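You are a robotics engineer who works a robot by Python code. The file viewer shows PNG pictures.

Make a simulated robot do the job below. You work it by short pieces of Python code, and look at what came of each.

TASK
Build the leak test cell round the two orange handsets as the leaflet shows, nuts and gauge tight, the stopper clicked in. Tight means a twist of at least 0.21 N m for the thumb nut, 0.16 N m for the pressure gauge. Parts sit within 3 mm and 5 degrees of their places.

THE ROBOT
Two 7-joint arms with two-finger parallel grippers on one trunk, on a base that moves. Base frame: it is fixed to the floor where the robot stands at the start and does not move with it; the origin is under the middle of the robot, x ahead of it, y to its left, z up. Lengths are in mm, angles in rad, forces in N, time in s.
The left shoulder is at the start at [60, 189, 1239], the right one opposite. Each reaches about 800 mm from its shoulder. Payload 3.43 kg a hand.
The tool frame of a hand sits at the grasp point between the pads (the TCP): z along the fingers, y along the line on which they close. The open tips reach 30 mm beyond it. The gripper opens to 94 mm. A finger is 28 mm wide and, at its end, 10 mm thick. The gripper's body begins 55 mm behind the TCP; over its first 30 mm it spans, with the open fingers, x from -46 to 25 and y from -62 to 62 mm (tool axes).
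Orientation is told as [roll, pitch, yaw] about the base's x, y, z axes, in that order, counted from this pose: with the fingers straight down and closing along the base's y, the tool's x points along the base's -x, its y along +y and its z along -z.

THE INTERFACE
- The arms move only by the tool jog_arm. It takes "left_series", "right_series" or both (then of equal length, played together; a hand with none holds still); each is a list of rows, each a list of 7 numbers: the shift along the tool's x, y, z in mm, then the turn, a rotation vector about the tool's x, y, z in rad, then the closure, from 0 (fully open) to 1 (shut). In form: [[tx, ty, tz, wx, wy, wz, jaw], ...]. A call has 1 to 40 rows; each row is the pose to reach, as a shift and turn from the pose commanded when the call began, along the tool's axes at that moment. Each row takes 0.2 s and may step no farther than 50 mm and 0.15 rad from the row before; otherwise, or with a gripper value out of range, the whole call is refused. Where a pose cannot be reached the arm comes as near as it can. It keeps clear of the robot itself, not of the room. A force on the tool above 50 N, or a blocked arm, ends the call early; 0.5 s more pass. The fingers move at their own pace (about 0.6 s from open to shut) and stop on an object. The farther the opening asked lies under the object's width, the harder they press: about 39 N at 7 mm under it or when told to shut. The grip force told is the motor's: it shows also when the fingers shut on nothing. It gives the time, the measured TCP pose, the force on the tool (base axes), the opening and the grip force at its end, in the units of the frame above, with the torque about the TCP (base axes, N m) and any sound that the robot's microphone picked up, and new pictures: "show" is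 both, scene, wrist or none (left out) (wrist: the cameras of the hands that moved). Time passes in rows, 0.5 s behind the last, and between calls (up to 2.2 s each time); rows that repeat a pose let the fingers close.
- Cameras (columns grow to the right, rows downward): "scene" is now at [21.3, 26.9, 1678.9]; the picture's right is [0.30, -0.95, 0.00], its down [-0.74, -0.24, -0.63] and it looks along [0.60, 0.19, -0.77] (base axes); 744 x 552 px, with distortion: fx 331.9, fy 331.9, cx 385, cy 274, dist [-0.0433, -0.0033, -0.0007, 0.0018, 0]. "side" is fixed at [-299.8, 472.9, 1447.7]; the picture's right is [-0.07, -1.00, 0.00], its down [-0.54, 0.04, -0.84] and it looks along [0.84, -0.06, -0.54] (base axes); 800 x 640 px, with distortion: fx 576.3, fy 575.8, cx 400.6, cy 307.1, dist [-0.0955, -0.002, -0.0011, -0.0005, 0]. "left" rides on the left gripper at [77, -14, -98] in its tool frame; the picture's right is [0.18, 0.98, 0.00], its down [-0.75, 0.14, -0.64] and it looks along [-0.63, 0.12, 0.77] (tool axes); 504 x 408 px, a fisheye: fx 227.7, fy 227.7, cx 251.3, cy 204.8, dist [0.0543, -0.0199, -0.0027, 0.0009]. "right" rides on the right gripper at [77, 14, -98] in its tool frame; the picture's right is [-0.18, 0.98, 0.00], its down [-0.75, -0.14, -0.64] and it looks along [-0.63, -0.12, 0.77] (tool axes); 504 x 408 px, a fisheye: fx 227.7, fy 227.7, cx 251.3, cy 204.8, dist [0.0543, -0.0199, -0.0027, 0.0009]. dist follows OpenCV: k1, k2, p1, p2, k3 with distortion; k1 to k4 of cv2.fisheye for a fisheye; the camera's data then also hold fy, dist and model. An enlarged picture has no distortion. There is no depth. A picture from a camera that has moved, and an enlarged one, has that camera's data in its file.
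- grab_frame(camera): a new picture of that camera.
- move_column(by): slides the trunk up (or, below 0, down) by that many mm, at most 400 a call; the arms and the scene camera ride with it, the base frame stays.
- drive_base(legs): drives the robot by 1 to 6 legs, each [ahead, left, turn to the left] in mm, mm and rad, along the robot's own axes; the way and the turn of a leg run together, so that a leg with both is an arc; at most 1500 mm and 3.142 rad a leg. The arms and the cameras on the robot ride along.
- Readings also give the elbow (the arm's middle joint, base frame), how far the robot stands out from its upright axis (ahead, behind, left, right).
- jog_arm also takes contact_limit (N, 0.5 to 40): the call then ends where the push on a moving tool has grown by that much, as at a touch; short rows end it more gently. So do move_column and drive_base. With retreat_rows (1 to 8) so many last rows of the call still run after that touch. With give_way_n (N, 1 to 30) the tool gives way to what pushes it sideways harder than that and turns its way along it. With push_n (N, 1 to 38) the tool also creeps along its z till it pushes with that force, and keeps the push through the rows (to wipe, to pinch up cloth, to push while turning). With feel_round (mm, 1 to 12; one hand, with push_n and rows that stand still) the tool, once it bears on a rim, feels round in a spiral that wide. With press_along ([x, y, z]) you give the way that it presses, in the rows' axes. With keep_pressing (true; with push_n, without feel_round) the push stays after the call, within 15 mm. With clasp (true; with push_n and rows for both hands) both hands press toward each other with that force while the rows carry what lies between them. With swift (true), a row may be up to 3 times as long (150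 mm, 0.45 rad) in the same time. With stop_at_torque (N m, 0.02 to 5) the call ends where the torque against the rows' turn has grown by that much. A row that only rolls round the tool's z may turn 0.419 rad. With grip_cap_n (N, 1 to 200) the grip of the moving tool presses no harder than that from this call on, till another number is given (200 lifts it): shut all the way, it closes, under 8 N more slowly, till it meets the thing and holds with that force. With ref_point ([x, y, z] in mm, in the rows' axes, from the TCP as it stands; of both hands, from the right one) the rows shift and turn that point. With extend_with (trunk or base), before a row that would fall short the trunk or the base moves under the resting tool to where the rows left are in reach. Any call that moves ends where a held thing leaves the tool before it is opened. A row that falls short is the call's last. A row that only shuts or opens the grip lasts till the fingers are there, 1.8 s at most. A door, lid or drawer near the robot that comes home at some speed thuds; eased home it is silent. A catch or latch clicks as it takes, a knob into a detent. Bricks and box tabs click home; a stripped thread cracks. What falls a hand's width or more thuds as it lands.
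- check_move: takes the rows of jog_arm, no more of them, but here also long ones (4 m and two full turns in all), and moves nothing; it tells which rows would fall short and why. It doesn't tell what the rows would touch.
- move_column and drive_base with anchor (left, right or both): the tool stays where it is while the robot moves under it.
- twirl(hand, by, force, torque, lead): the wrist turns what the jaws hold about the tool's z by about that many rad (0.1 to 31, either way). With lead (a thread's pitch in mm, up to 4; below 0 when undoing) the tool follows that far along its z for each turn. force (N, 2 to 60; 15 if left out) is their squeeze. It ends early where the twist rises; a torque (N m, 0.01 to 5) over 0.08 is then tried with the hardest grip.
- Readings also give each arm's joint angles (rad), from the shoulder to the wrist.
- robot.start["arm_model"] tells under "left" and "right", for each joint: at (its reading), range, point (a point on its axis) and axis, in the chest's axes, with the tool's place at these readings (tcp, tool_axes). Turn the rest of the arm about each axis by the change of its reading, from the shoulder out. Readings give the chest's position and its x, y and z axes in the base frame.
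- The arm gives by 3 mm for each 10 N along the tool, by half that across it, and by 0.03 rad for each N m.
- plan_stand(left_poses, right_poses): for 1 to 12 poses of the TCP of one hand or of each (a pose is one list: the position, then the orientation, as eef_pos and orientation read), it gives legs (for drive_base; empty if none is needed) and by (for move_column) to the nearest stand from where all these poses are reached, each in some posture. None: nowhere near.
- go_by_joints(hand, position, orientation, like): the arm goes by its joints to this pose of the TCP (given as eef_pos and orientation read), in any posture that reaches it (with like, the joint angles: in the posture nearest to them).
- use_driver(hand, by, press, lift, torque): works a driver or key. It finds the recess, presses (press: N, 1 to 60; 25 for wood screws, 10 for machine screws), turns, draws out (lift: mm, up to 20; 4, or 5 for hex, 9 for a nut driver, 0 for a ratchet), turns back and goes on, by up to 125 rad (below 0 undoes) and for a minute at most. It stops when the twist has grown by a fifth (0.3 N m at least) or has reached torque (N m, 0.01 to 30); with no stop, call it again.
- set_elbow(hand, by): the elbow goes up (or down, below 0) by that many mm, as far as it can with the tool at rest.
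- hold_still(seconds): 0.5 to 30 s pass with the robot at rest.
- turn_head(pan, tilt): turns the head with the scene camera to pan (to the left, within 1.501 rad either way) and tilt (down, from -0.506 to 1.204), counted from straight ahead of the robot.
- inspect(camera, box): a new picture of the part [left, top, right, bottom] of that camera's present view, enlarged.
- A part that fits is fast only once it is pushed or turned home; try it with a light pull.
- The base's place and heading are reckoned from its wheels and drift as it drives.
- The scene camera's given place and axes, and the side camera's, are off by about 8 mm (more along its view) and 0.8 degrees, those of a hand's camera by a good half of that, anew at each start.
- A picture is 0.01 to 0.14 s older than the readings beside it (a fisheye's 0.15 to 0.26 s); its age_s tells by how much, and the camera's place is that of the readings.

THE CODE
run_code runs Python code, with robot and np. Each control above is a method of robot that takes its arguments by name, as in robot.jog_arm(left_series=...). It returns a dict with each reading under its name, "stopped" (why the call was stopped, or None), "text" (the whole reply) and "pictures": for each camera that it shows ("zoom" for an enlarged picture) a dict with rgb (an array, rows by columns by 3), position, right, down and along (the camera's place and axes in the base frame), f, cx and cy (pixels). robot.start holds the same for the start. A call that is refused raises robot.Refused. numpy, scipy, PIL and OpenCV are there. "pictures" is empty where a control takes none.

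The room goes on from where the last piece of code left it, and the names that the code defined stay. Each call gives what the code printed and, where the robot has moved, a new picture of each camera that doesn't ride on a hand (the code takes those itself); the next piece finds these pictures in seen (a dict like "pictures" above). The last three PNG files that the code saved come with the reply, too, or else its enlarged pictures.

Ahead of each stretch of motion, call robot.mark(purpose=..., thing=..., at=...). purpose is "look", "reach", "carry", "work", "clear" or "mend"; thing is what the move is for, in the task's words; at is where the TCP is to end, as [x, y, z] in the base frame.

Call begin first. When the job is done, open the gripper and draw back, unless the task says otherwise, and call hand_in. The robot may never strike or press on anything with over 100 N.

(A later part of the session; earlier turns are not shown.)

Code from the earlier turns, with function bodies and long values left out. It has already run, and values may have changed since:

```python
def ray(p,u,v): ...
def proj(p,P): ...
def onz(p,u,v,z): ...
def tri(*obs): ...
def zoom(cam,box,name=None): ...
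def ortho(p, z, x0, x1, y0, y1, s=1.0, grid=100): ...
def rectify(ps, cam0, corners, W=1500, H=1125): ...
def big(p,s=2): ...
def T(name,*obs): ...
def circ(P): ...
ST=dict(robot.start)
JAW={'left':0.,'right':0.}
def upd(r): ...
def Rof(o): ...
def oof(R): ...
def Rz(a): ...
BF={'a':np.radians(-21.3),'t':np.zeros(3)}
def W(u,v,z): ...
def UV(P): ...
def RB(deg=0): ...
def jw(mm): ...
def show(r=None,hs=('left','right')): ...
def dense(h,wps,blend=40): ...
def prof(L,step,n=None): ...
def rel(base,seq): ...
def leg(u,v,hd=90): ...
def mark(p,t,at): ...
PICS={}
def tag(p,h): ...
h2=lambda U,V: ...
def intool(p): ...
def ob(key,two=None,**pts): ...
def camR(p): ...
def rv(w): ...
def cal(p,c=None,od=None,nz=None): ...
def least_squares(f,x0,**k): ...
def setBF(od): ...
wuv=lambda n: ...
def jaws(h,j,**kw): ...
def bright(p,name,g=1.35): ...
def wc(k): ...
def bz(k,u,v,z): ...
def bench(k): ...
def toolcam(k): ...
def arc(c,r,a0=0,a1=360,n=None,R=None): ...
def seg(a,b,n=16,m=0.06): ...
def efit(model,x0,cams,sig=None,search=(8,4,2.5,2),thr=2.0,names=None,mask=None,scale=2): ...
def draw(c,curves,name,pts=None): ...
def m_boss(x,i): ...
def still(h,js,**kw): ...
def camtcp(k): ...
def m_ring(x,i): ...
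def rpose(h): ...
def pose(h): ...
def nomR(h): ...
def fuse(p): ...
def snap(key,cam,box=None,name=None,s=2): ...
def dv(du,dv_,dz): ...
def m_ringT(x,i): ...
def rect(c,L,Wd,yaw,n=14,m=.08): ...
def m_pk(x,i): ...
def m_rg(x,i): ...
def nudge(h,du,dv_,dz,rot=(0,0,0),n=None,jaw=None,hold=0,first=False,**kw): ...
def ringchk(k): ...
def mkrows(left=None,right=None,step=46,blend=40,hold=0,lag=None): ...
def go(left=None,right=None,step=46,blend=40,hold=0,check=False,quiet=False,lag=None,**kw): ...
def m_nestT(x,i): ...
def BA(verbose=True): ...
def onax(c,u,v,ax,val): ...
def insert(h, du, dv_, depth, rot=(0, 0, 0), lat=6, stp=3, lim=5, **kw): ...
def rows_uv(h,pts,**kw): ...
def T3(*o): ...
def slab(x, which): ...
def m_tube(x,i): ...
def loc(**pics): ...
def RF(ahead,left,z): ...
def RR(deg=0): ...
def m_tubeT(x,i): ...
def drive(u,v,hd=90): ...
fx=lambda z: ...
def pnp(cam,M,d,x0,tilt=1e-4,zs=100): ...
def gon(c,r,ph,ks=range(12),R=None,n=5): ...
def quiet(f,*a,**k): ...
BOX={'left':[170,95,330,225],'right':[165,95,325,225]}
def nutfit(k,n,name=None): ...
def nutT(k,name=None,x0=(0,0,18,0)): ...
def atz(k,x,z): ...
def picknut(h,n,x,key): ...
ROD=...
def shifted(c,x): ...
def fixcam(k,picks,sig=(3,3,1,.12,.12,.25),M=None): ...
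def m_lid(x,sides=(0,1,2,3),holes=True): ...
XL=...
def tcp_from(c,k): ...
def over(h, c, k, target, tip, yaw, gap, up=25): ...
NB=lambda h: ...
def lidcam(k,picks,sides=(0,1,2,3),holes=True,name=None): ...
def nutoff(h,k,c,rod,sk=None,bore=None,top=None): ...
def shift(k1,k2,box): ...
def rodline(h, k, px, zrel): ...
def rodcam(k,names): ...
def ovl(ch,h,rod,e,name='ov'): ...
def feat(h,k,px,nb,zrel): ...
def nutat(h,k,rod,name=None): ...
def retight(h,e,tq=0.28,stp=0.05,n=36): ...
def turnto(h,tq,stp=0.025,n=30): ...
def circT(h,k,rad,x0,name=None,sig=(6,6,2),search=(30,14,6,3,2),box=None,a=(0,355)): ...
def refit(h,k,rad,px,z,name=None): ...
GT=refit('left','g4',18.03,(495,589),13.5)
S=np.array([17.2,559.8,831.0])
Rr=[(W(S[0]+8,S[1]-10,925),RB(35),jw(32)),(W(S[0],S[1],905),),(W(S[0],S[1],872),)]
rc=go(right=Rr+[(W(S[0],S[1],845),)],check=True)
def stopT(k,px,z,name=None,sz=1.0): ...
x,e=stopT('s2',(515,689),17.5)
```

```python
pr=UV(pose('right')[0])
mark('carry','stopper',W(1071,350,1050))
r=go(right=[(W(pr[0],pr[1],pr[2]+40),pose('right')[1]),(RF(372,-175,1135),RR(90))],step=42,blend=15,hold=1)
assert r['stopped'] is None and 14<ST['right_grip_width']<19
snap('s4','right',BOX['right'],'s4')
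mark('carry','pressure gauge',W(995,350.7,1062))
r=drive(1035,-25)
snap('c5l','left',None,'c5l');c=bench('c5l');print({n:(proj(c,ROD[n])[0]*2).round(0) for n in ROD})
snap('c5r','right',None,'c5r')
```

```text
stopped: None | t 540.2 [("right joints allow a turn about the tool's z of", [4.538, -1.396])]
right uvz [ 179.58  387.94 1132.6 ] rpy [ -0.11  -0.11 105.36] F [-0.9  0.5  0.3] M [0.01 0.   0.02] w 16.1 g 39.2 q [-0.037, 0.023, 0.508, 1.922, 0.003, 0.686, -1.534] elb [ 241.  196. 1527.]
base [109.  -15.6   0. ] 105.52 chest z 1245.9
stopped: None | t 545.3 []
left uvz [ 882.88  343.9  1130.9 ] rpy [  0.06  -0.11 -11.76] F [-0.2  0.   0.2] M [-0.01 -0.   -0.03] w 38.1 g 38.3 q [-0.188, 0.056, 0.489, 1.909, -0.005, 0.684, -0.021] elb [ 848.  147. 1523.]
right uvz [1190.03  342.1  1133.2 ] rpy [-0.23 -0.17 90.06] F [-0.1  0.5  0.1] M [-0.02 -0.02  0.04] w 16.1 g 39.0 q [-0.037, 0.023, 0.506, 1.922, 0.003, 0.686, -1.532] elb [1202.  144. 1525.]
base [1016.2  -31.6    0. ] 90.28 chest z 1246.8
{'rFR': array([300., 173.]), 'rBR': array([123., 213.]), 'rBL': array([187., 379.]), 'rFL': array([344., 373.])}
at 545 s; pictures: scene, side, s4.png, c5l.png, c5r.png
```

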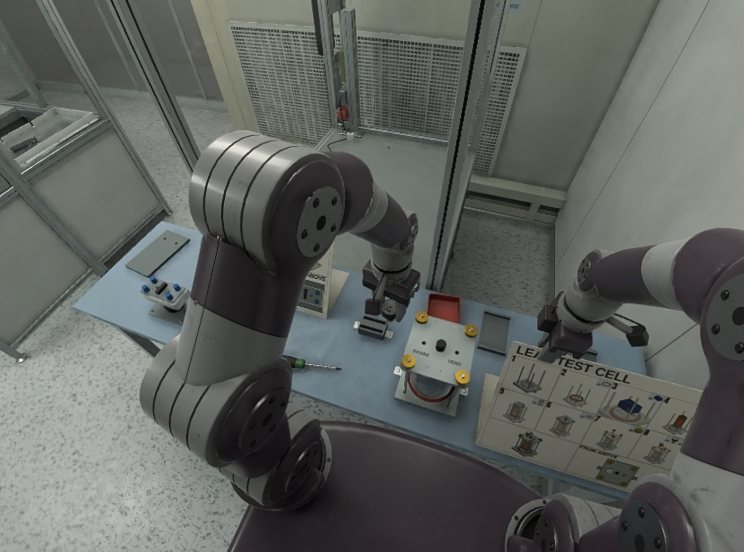

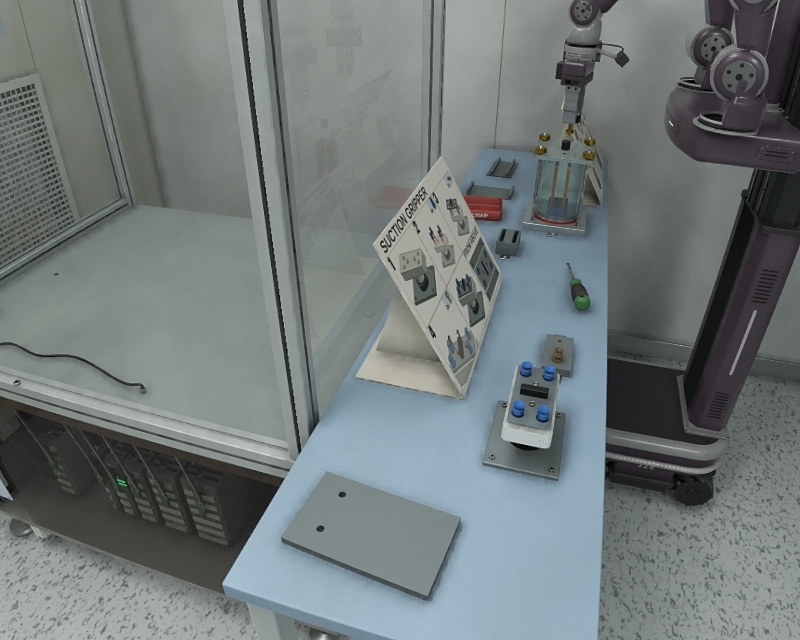

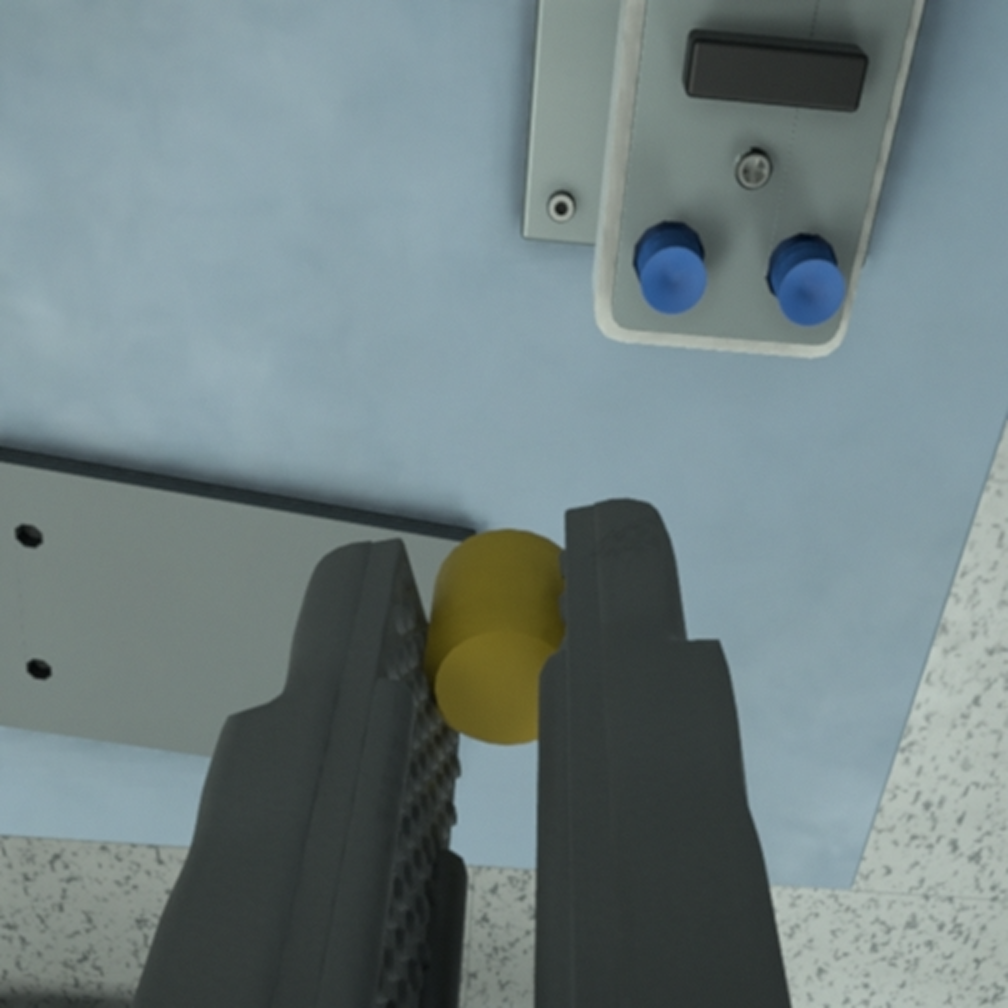

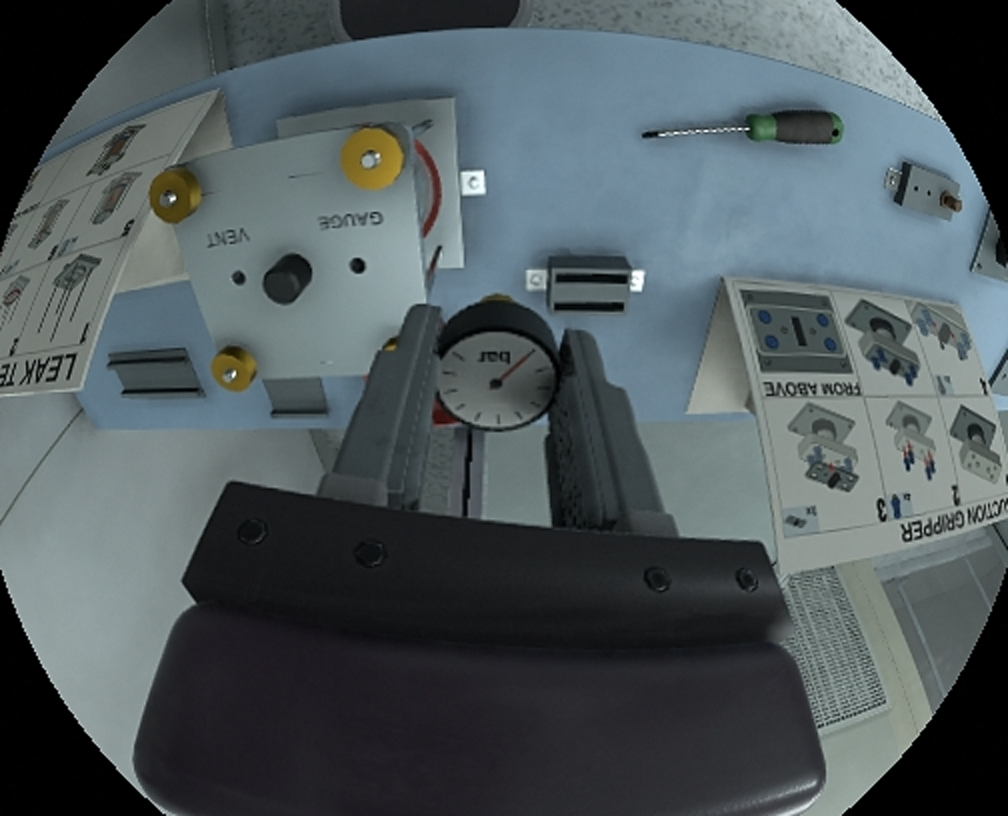

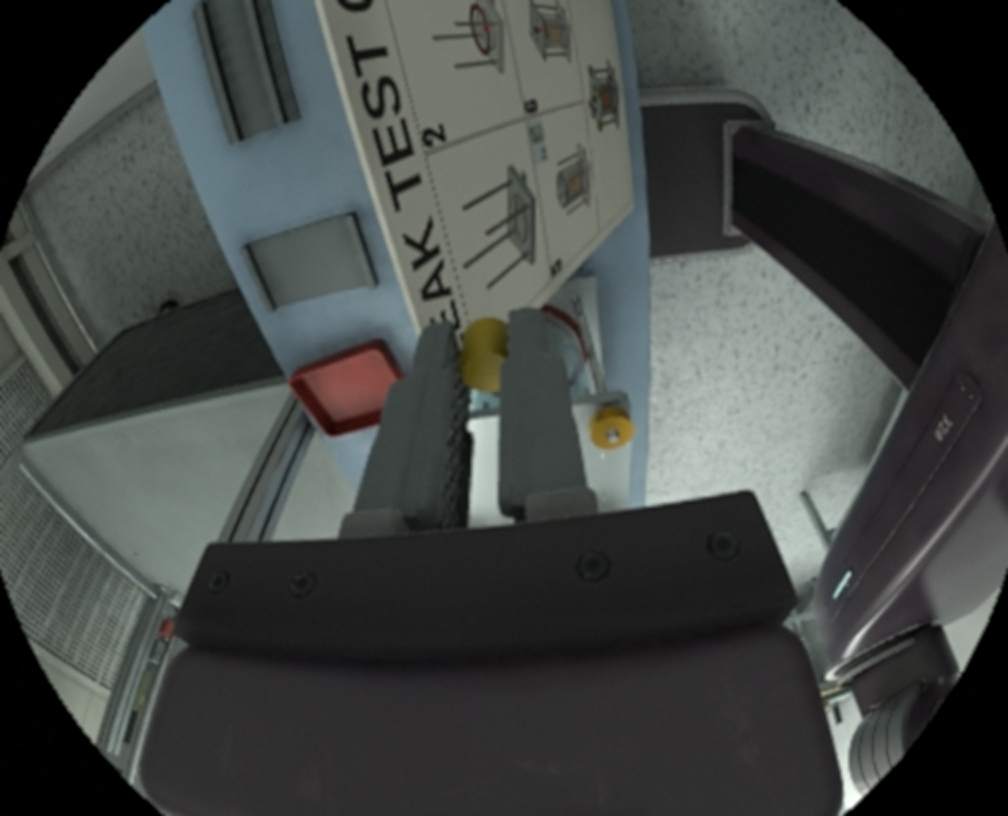

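```python
pk=dict(rFR=(367,160),rBR=(168,199),rBL=(229,374.5))
loc(c5l=dict(**pk,tab=(473,183)));show()
c=lidcam('c5l',pk,sides=(0,1,2,3));t,R=tcp_from(c,'c5l');print(t,UV(pose('left')[0])-t)
snap('g6s','side',[540,110,600,158],'g6s')
snap('lf8','scene',[570,400,700,497],'lf8')
snap('lid8','scene',[380,300,500,390],'lid8')
```

```text
odo [ 21.037 -18.163  -0.039] res [ 0.6 -0.1 -1.3 -0.2 -0.3  0.9  0.8 -0.1]
left uvz [ 917.29  346.11 1130.72] rpy [  0.08  -0.1  -12.2 ] F [-0.2  0.   0.2] M [-0.01 -0.   -0.03] w 38.1 g 38.3 q [-0.188, 0.056, 0.489, 1.909, -0.005, 0.684, -0.021] elb [ 881.  150. 1523.]
right uvz [1224.23  342.62 1133.13] rpy [-0.16 -0.14 89.58] F [-0.1  0.5  0.1] M [-0.02 -0.02  0.04] w 16.1 g 39.0 q [-0.037, 0.023, 0.506, 1.922, 0.003, 0.686, -1.532] elb [1234.  143. 1525.]
base [1047.2  -30.2    0. ] 89.77 chest z 1246.8
fixcam [-0.83 -0.32  1.97  0.   -0.   -0.  ] [ 0.5  0.1 -0.6 -0.1 -0.2  0.2]
fit [ 1.41  0.18 -3.63  0.05  0.07 -0.02] n 168 med px 0.21 sd [0.36 0.39 0.41 0.09 0.09 0.08]
[ 917.78   346.051 1129.13 ] [-0.492  0.06   1.59 ]
at 545 s; pictures: g6s.png, lf8.png, lid8.png
```

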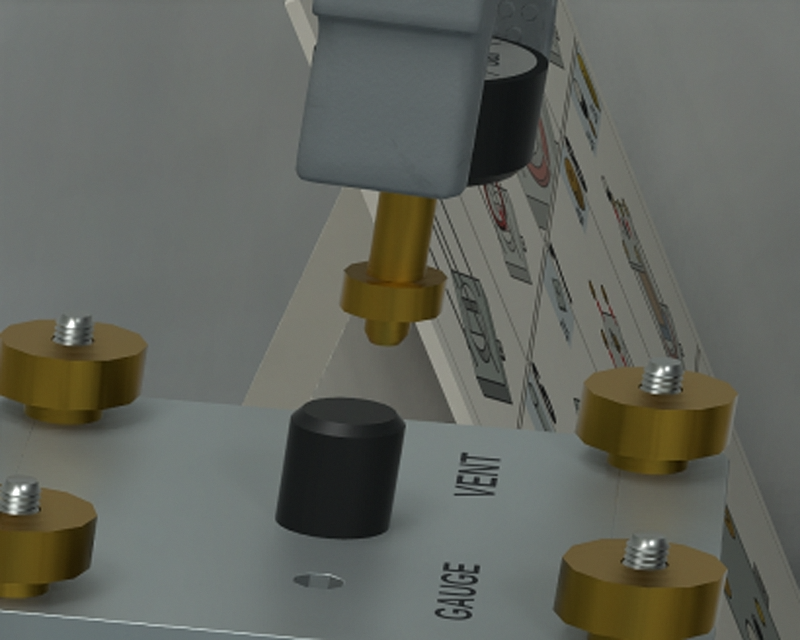

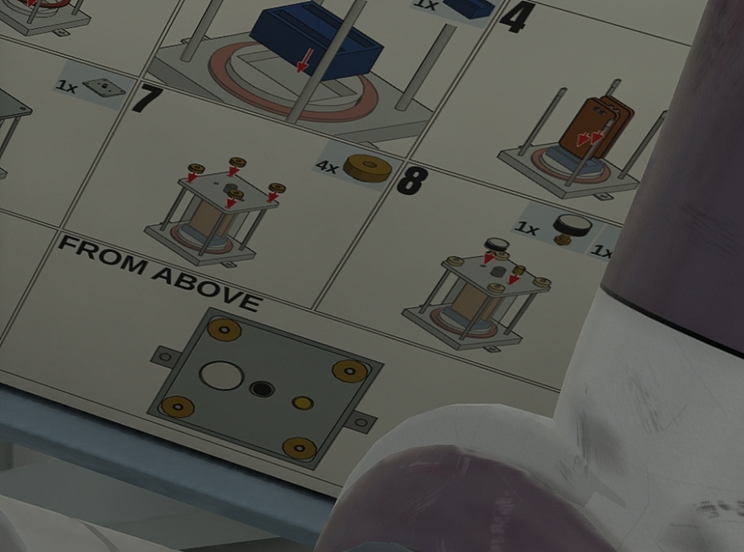

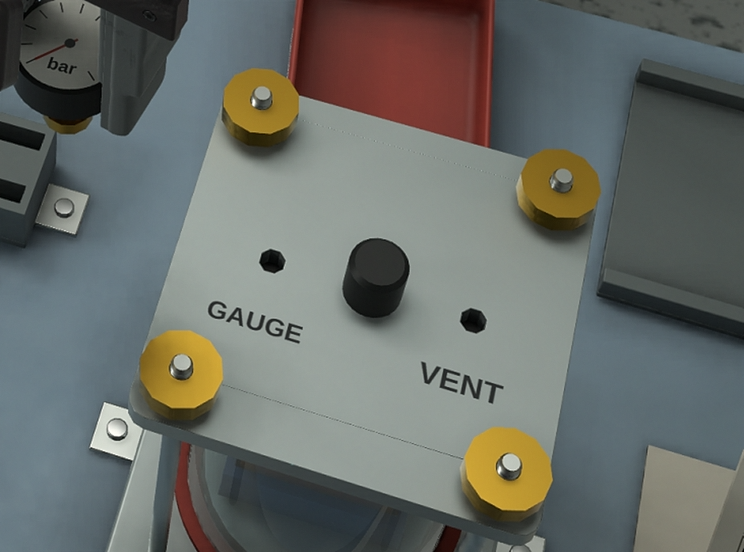

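```python
ch=fixcam('lid8',dict(rFL=(262,95),rBL=(561.5,177.5),rFR=(181.5,363),rBR=(511,464)),sig=(4,4,2,.12,.12,.25))
HG=onz(ch,272,261,998.7);HV=onz(ch,473,320.5,998.7);print(HG,HV)
s=bench('g6s');tip=onax(s,385,342,0,t[0]);ft=onax(s,395,277,0,t[0]);fb=onax(s,391,307,0,t[0]);hs=onax(s,319,581,0,HG[0]);print('tip',tip-hs+HG-t,'flange',ft-hs+HG-t,fb-hs+HG-t,'hole',hs)
GTIP=np.array([GT[0],GT[1],-(tip-hs+HG-t)[2]]);print(GTIP)
assert 60<GTIP[2]<70
mark('carry','pressure gauge',W(HG[0],HG[1],998.7+GTIP[2]-4))
r=over('left',c,'c5l',HG,GTIP,-10,6,up=25)
snap('g7s','side',[540,120,585,156],'g7s')
snap('g7','left',[205,110,295,220],'g7')
snap('g7h','scene',[380,300,500,390],'g7h')
```

```text
fixcam [-3.    0.16 -0.02  0.02 -0.13  0.04] [-0.4  0.1  1.   0.1  0.   0.5 -0.6 -0.7]
[994.726 351.185 998.7  ] [1070.681  350.421  998.7  ]
tip [ -0.     -0.617 -62.425] flange [ -0.     -0.552 -50.833] [ -0.     -0.688 -56.161] hole [994.726 350.635 998.96 ]
[ 0.146 -0.205 62.425]
stopped: None | t 547.5 [('left_mean force', [-0.3, 0.38, -0.89]), ('right_mean force', [-0.11, 0.0, -0.53]), ("left joints allow a turn about the tool's z of", [3.142, -2.793])]
left uvz [ 996.8   349.86 1067.6 ] rpy [ 0.11  0.11 -9.97] F [-0.1  0.1 -0.2] M [ 0.03  0.02 -0.01] w 38.1 g 38.8 q [-0.405, 0.248, 0.553, 1.794, -0.003, 0.548, 0.236] elb [ 929.  193. 1490.]
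base [1047.2  -30.2    0. ] 89.77 chest z 1247.3
at 548 s; pictures: scene, side, g7s.png, g7.png, g7h.png
```

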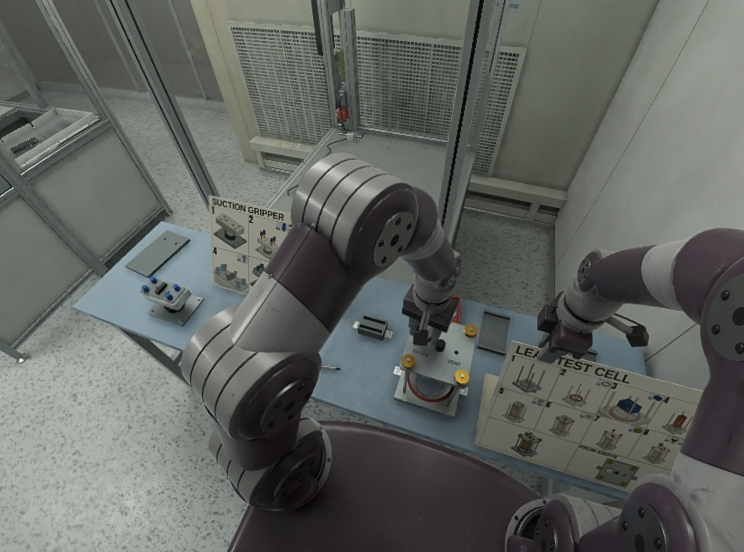

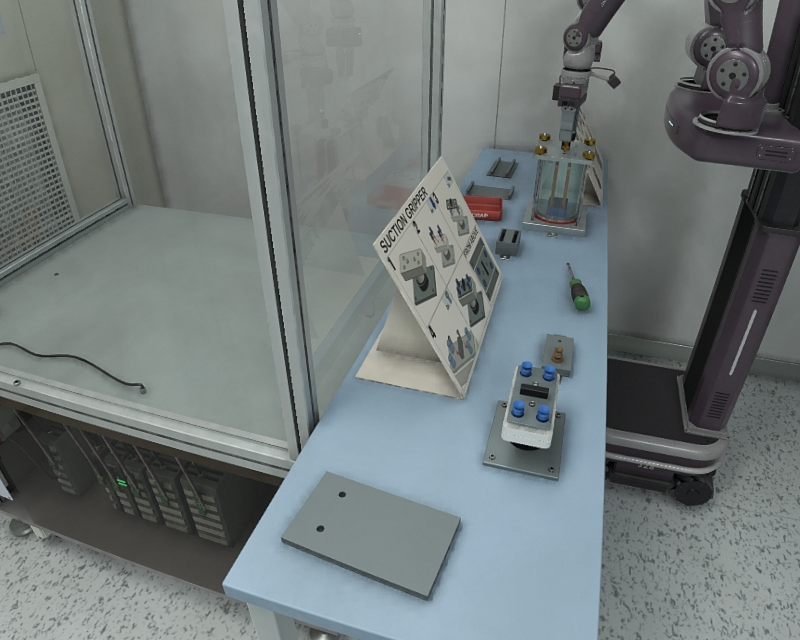

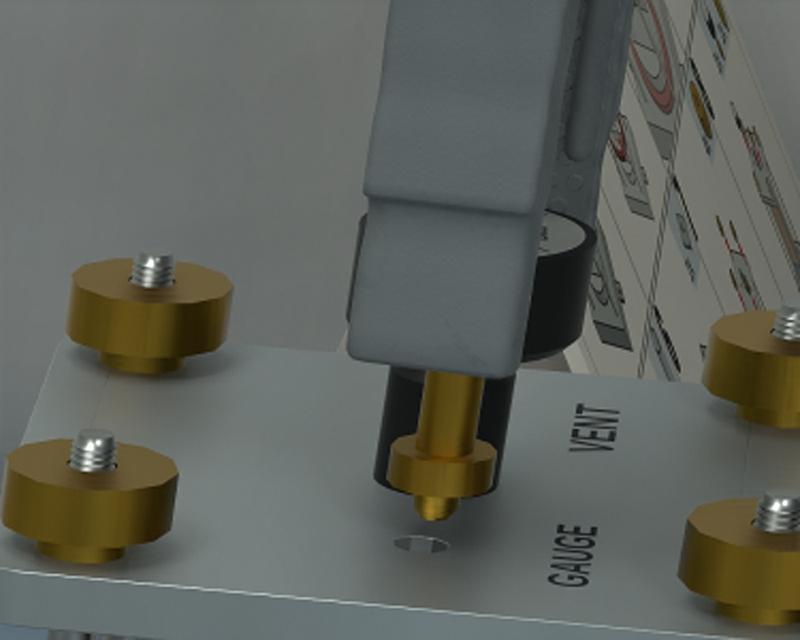

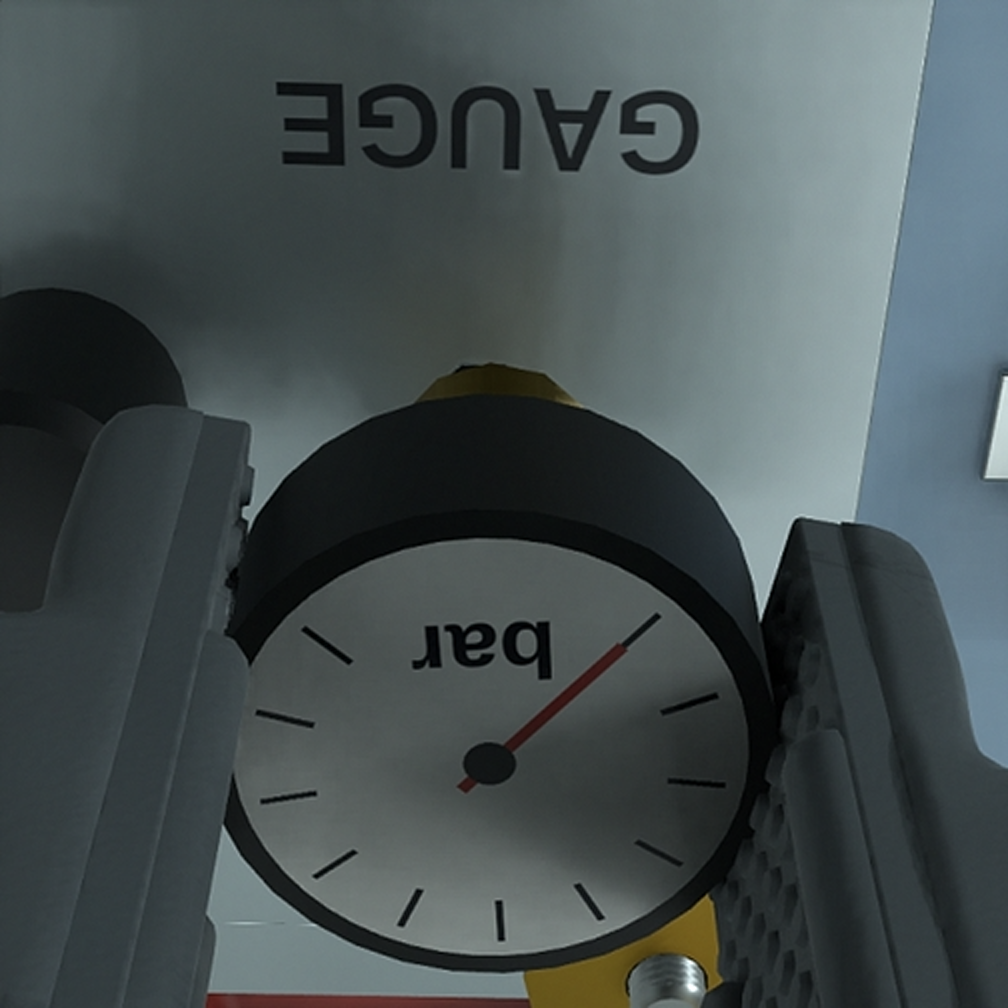

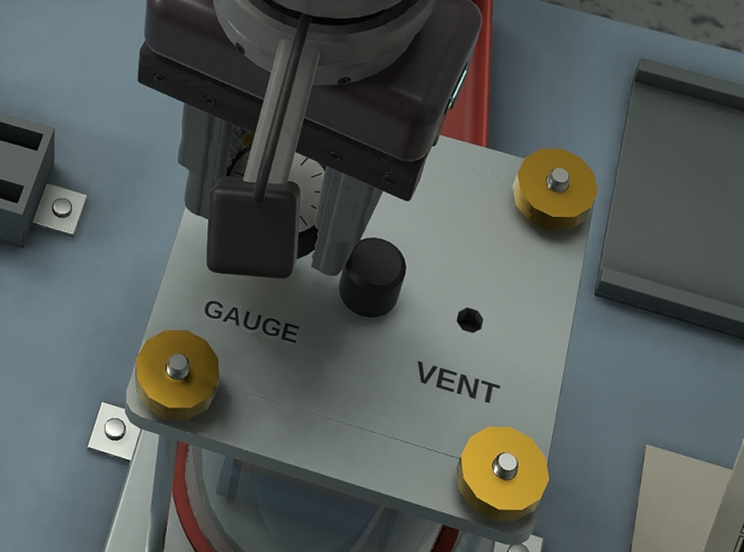

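```python
def linedist(P,A,B):
    d=(B-A)[:2];d/=np.linalg.norm(d);return float(np.cross(d,(P-A)[:2]))
# hole to the lid's left edge, from an earlier picture of the same camera
c6=bench('k6');zl=UV(PICS['k6']['tp'])[2]-42.2-15.8
print('hole-edge',linedist(onz(c6,*h2(109.5,193),zl),onz(c6,*h2(366,0),zl),onz(c6,*h2(597,440),zl)))
c7=bench('g7');t7,R7=tcp_from(c7,'g7');tp=t7+R7@GTIP
s=bench('g7s');d=onax(s,434,517,0,HG[0]-1.5)-onax(s,422,544,0,HG[0]);print('side',d)
zl=tp[2]-d[2];A,B=onz(c7,*h2(932,0),zl),onz(c7,*h2(857,518),zl);print('tip-edge',linedist(tp,A,B))
snap('g7b','left',None);c=lidcam('g7b',{},name=['g7bf']);t,R=tcp_from(c,'g7b');print('lid fit',t+R@GTIP-(XL[:3]+Rz(np.radians(XL[3]))@[-38,0,0]))
fl=efit(lambda x,i:[arc([x[0],x[1],GT[2]+44.6],8.1,-55,40,20)],[0,0],[toolcam('g7')],search=(10,5,3),names=['flf'])
```

```text
hole-edge -36.06260060982083
side [-1.5   -1.329  5.423]
tip-edge -34.75845532348061
fit [-2.87  0.47 -1.56 -0.03  0.03  0.12] n 120 med px 0.17 sd [0.34 0.27 0.24 0.09 0.09 0.08]
lid fit [-1.551 -0.642  5.318]
fit [ 0.94 -0.33] n 20 med px 0.4 sd [0.03 0.05]
at 548 s; pictures: g7bf.png, flf.png
```

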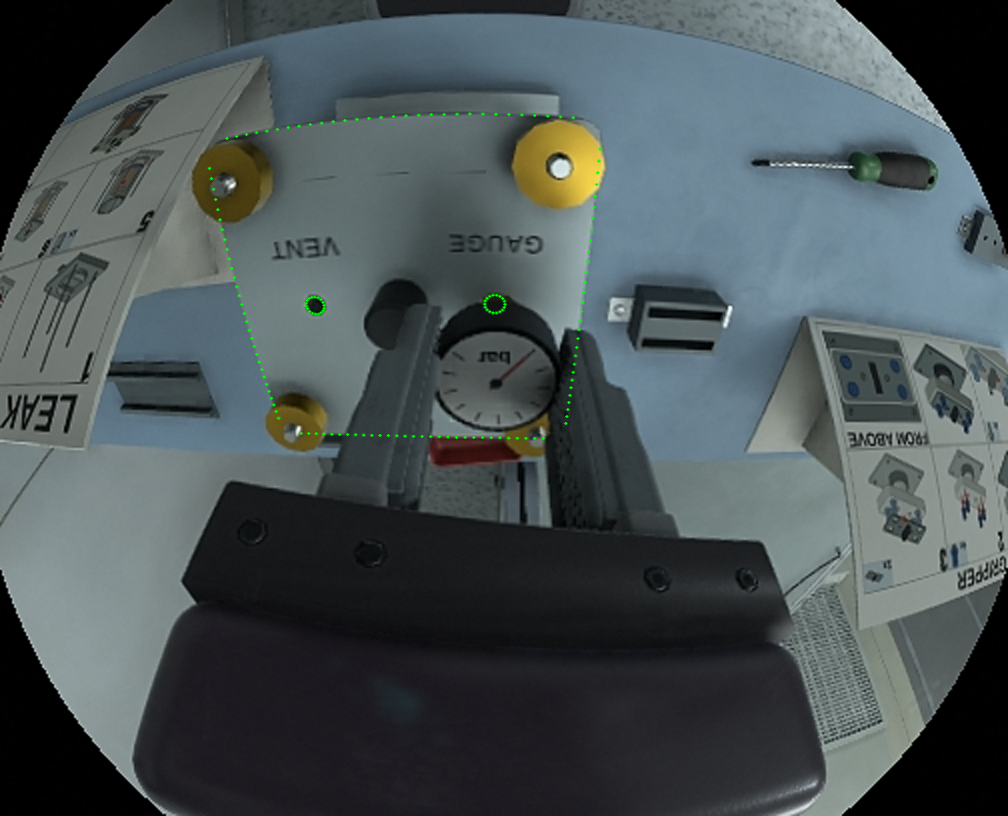

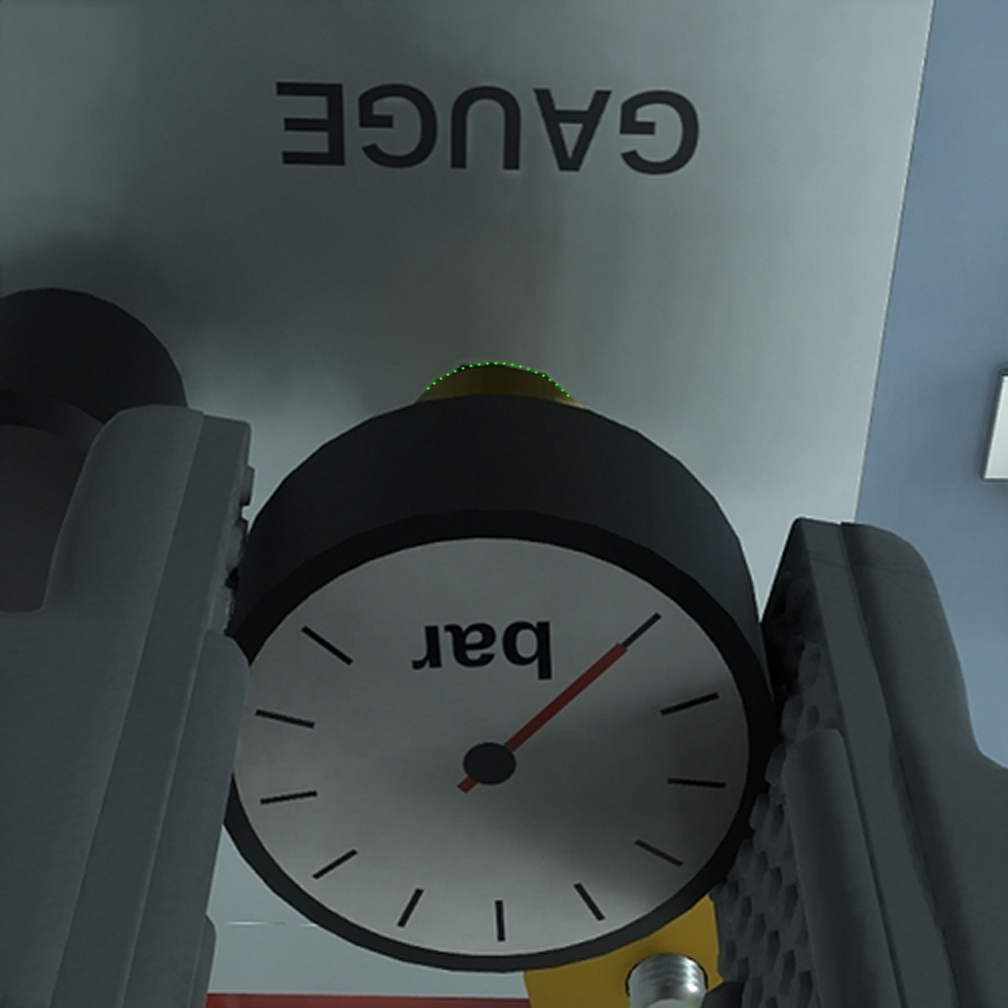

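```python
r=insert('left',1.2,1.1,12,lat=3,stp=1.0,lim=3.5)
snap('g8s','side',[540,120,585,156],'g8s')
snap('g8','left',[205,110,295,220],'g8')
snap('g8b','left',None);c=lidcam('g8b',{});t,R=tcp_from(c,'g8b');print('lid fit',t+R@GTIP-(XL[:3]+Rz(np.radians(XL[3]))@[-38,0,0]))
```

```text
stopped: stopped in row 11 (left hand): the force on the tool changed by as much as was asked; the commanded pose now lies on the row's line, as far along as the tool got | t 550.3 [("left joints allow a turn about the tool's z of", [3.142, -2.793]), ('stopped in row 11 (left hand)', "the force on the tool changed by as much as was asked; the commanded pose now lies on the row's line, as far along as the tool got")]
left uvz [ 997.96  351.11 1059.1 ] rpy [ 0.11  0.06 -9.97] F [ 0.9  1.7 -1.2] M [ 0.04 -0.06 -0.02] w 38.1 g 38.4 q [-0.405, 0.269, 0.564, 1.785, -0.002, 0.525, 0.236] elb [ 930.  195. 1481.]
base [1047.2  -30.2    0. ] 89.77 chest z 1247.2
fit [-2.8   0.54 -0.97 -0.01  0.01  0.24] n 121 med px 0.2 sd [0.33 0.26 0.23 0.08 0.09 0.09]
lid fit [-0.455  0.437 -2.98 ]
at 550 s; pictures: scene, side, g8s.png, g8.png
```

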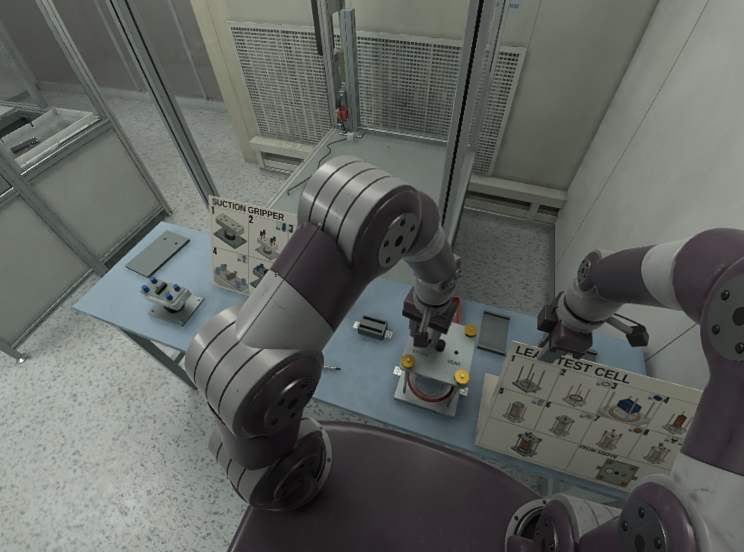

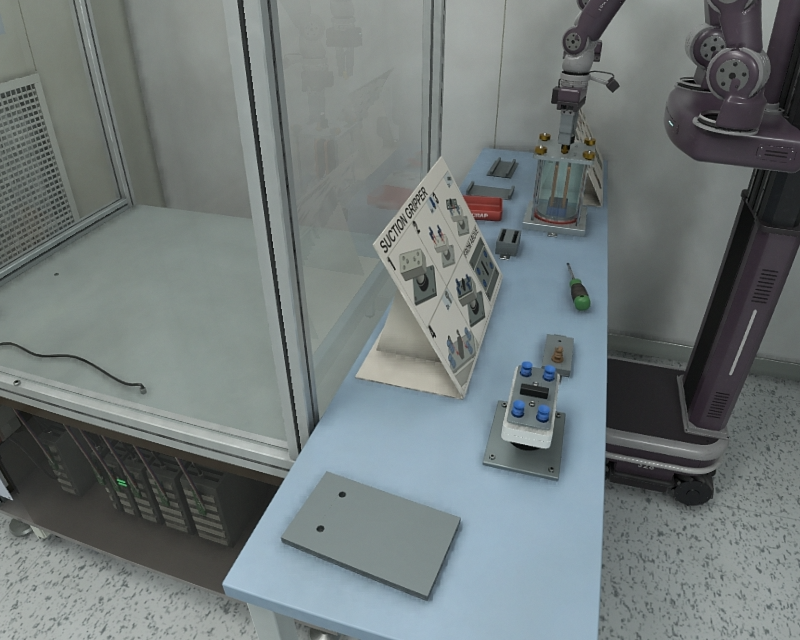

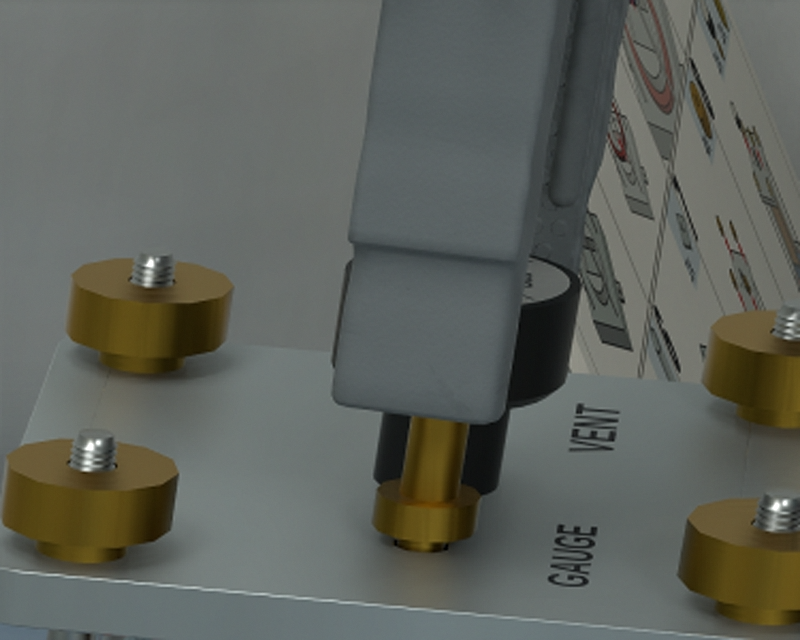

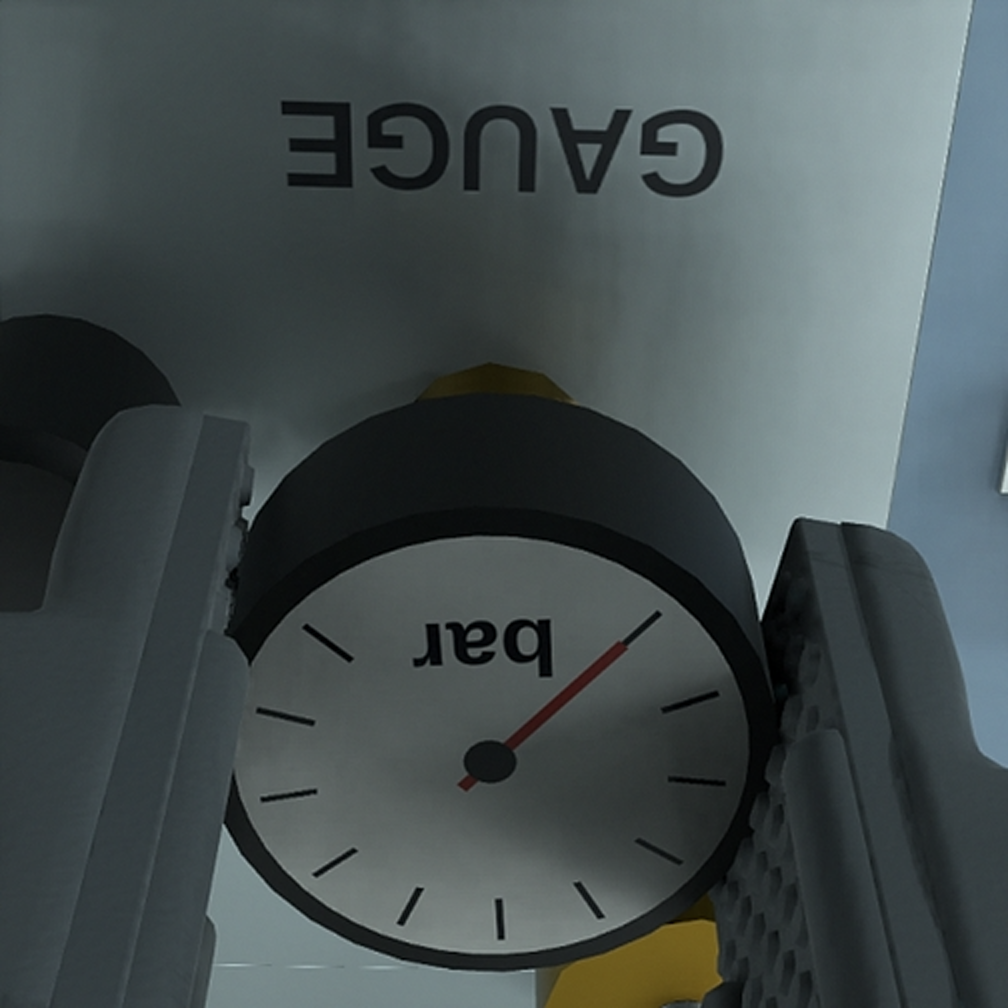

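```python
mark('work','pressure gauge',pose('left')[0]+[0,0,-2.5])
r=upd(robot.twirl(hand='left',by=22,force=15,torque=0.23,lead=0.9));JAW['left']=jw(ST['left_grip_width']);show(r,['left']);print(r['text'][-150:])
snap('g9s','side',[540,120,585,156],'g9s')
snap('g9','left',[205,110,295,220],'g9')
```

```text
stopped: the twist at the wrist rose to the torque asked for | t 595.0 [('left_mean force', [0.6, -0.03, -0.65]), ('right_mean force', [0.08, 0.02, 0.33]), ('fingers rolled', 18.64), ('strokes', 8)]
left uvz [ 997.01  350.47 1056.1 ] rpy [   0.57   -0.34 -118.37] F [-0.8  0.1 -0.1] M [-0.   -0.02 -0.02] w 59.2 g 0.1 q [-0.4, 0.262, 0.578, 1.787, 0.017, 0.503, -1.681] elb [ 932.  196. 1484.]
base [1047.2  -30.2    0. ] 89.77 chest z 1247.3
3], [0.0007, 0.001, 1.0]]
head pan, tilt: [0.309, 0.883]
fingers rolled: 18.64
strokes: 8
stopped: the twist at the wrist rose to the torque asked for
at 595 s; pictures: scene, side, g9s.png, g9.png
```

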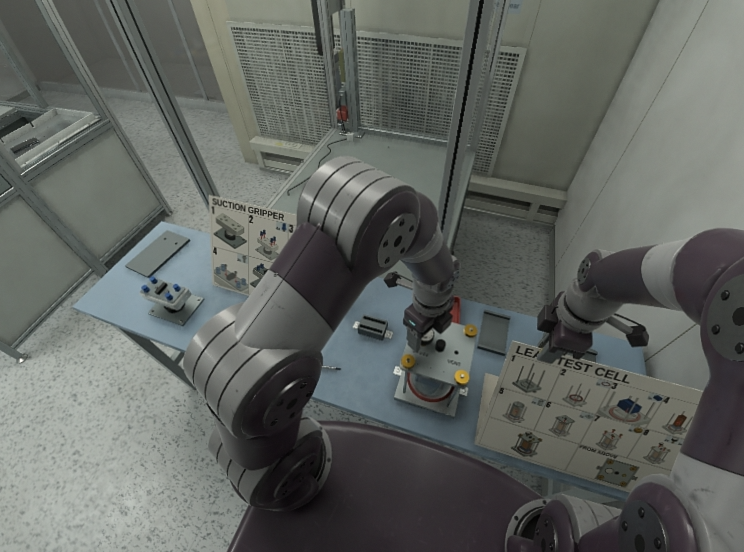

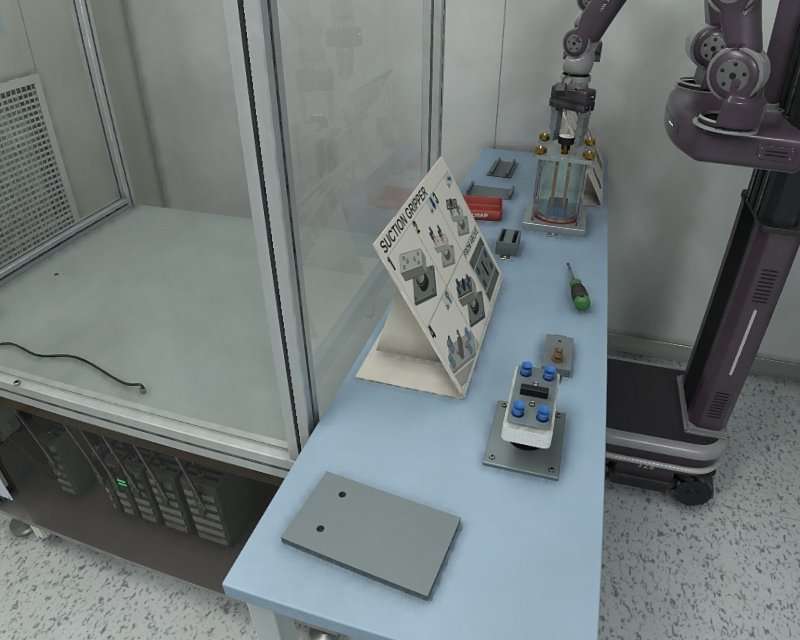

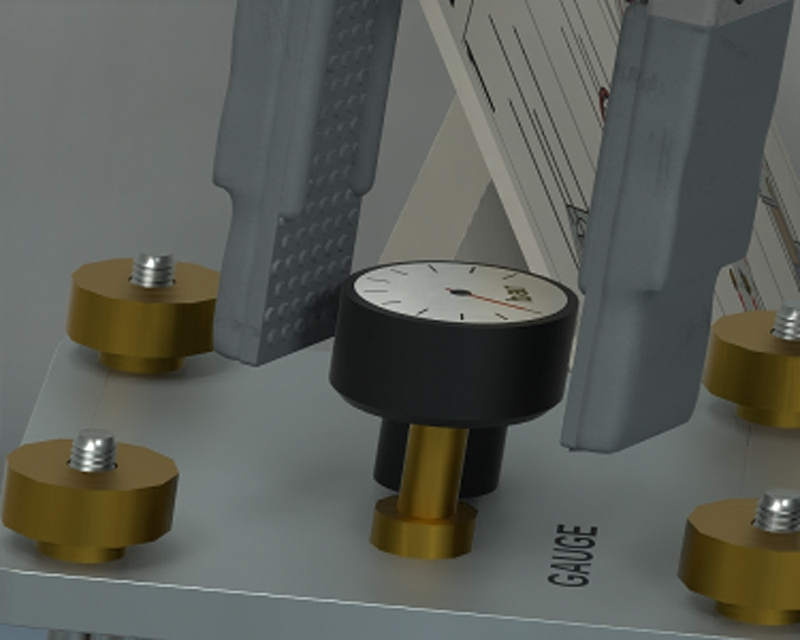

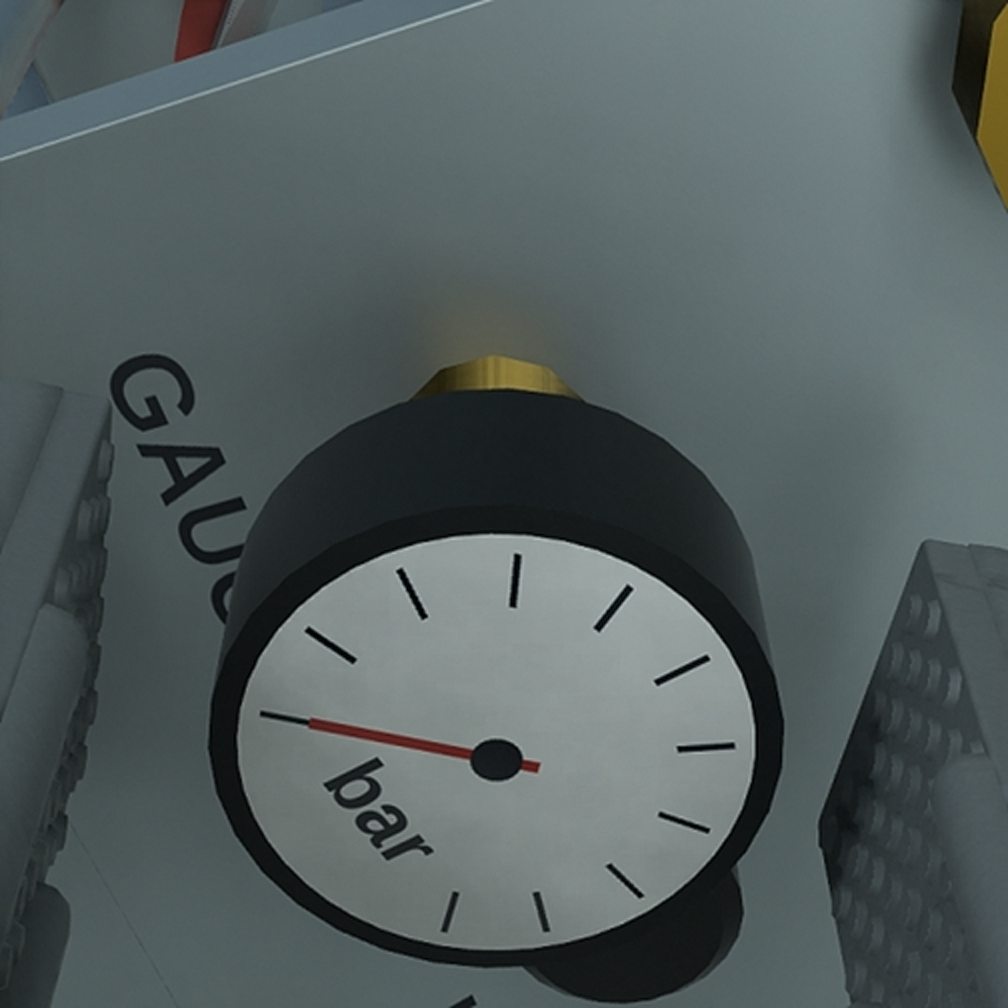

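```python
jaws('left',1.0)
r=turnto('left',0.24,stp=0.03,n=24)
snap('g10','left',[205,110,295,220],'g10')
x,e=stopT('s4',(505,688),17.3,['s4f']);STP=x
```

```text
stopped: None | t 596.7 [('left_mean force', [1.19, 0.01, 0.15]), ('right_mean force', [-0.08, 0.29, -0.14]), ("left joints allow a turn about the tool's z of", [1.222, -4.538])]
left uvz [ 998.33  351.56 1055.1 ] rpy [   0.46   -0.46 -118.37] F [2.5 1.2 0.7] M [ 0.05 -0.07 -0.01] w 38.3 g 39.3 q [-0.398, 0.264, 0.578, 1.787, 0.019, 0.503, -1.682] elb [ 930.  199. 1479.]
base [1047.2  -30.2    0. ] 89.77 chest z 1248.0
stopped: stopped in row 3 (left hand): the torque grew by the amount asked; the commanded pose is now the measured one | t 597.6 [("left joints allow a turn about the tool's z of", [1.222, -4.712]), ('stopped in row 3 (left hand)', 'the torque grew by the amount asked; the commanded pose is now the measured one')]
left uvz [ 998.33  351.56 1055.1 ] rpy [   0.46   -0.46 -119.8 ] F [ 1.3  0.6 -0.5] M [ 0.06  0.02 -0.22] w 38.3 g 39.1 q [-0.4, 0.265, 0.578, 1.785, 0.019, 0.504, -1.702] elb [ 930.  199. 1479.]
base [1047.2  -30.2    0. ] 89.77 chest z 1246.0
turned [ 0.    -0.     0.025]
fit [-0.27 -0.32 18.01] n 55 med px 0.27 sd [0.16 0.06 0.25]
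from TCP uvz [ -0.326   0.361 -18.008]
at 598 s; pictures: scene, side, g10.png, s4f.png
```

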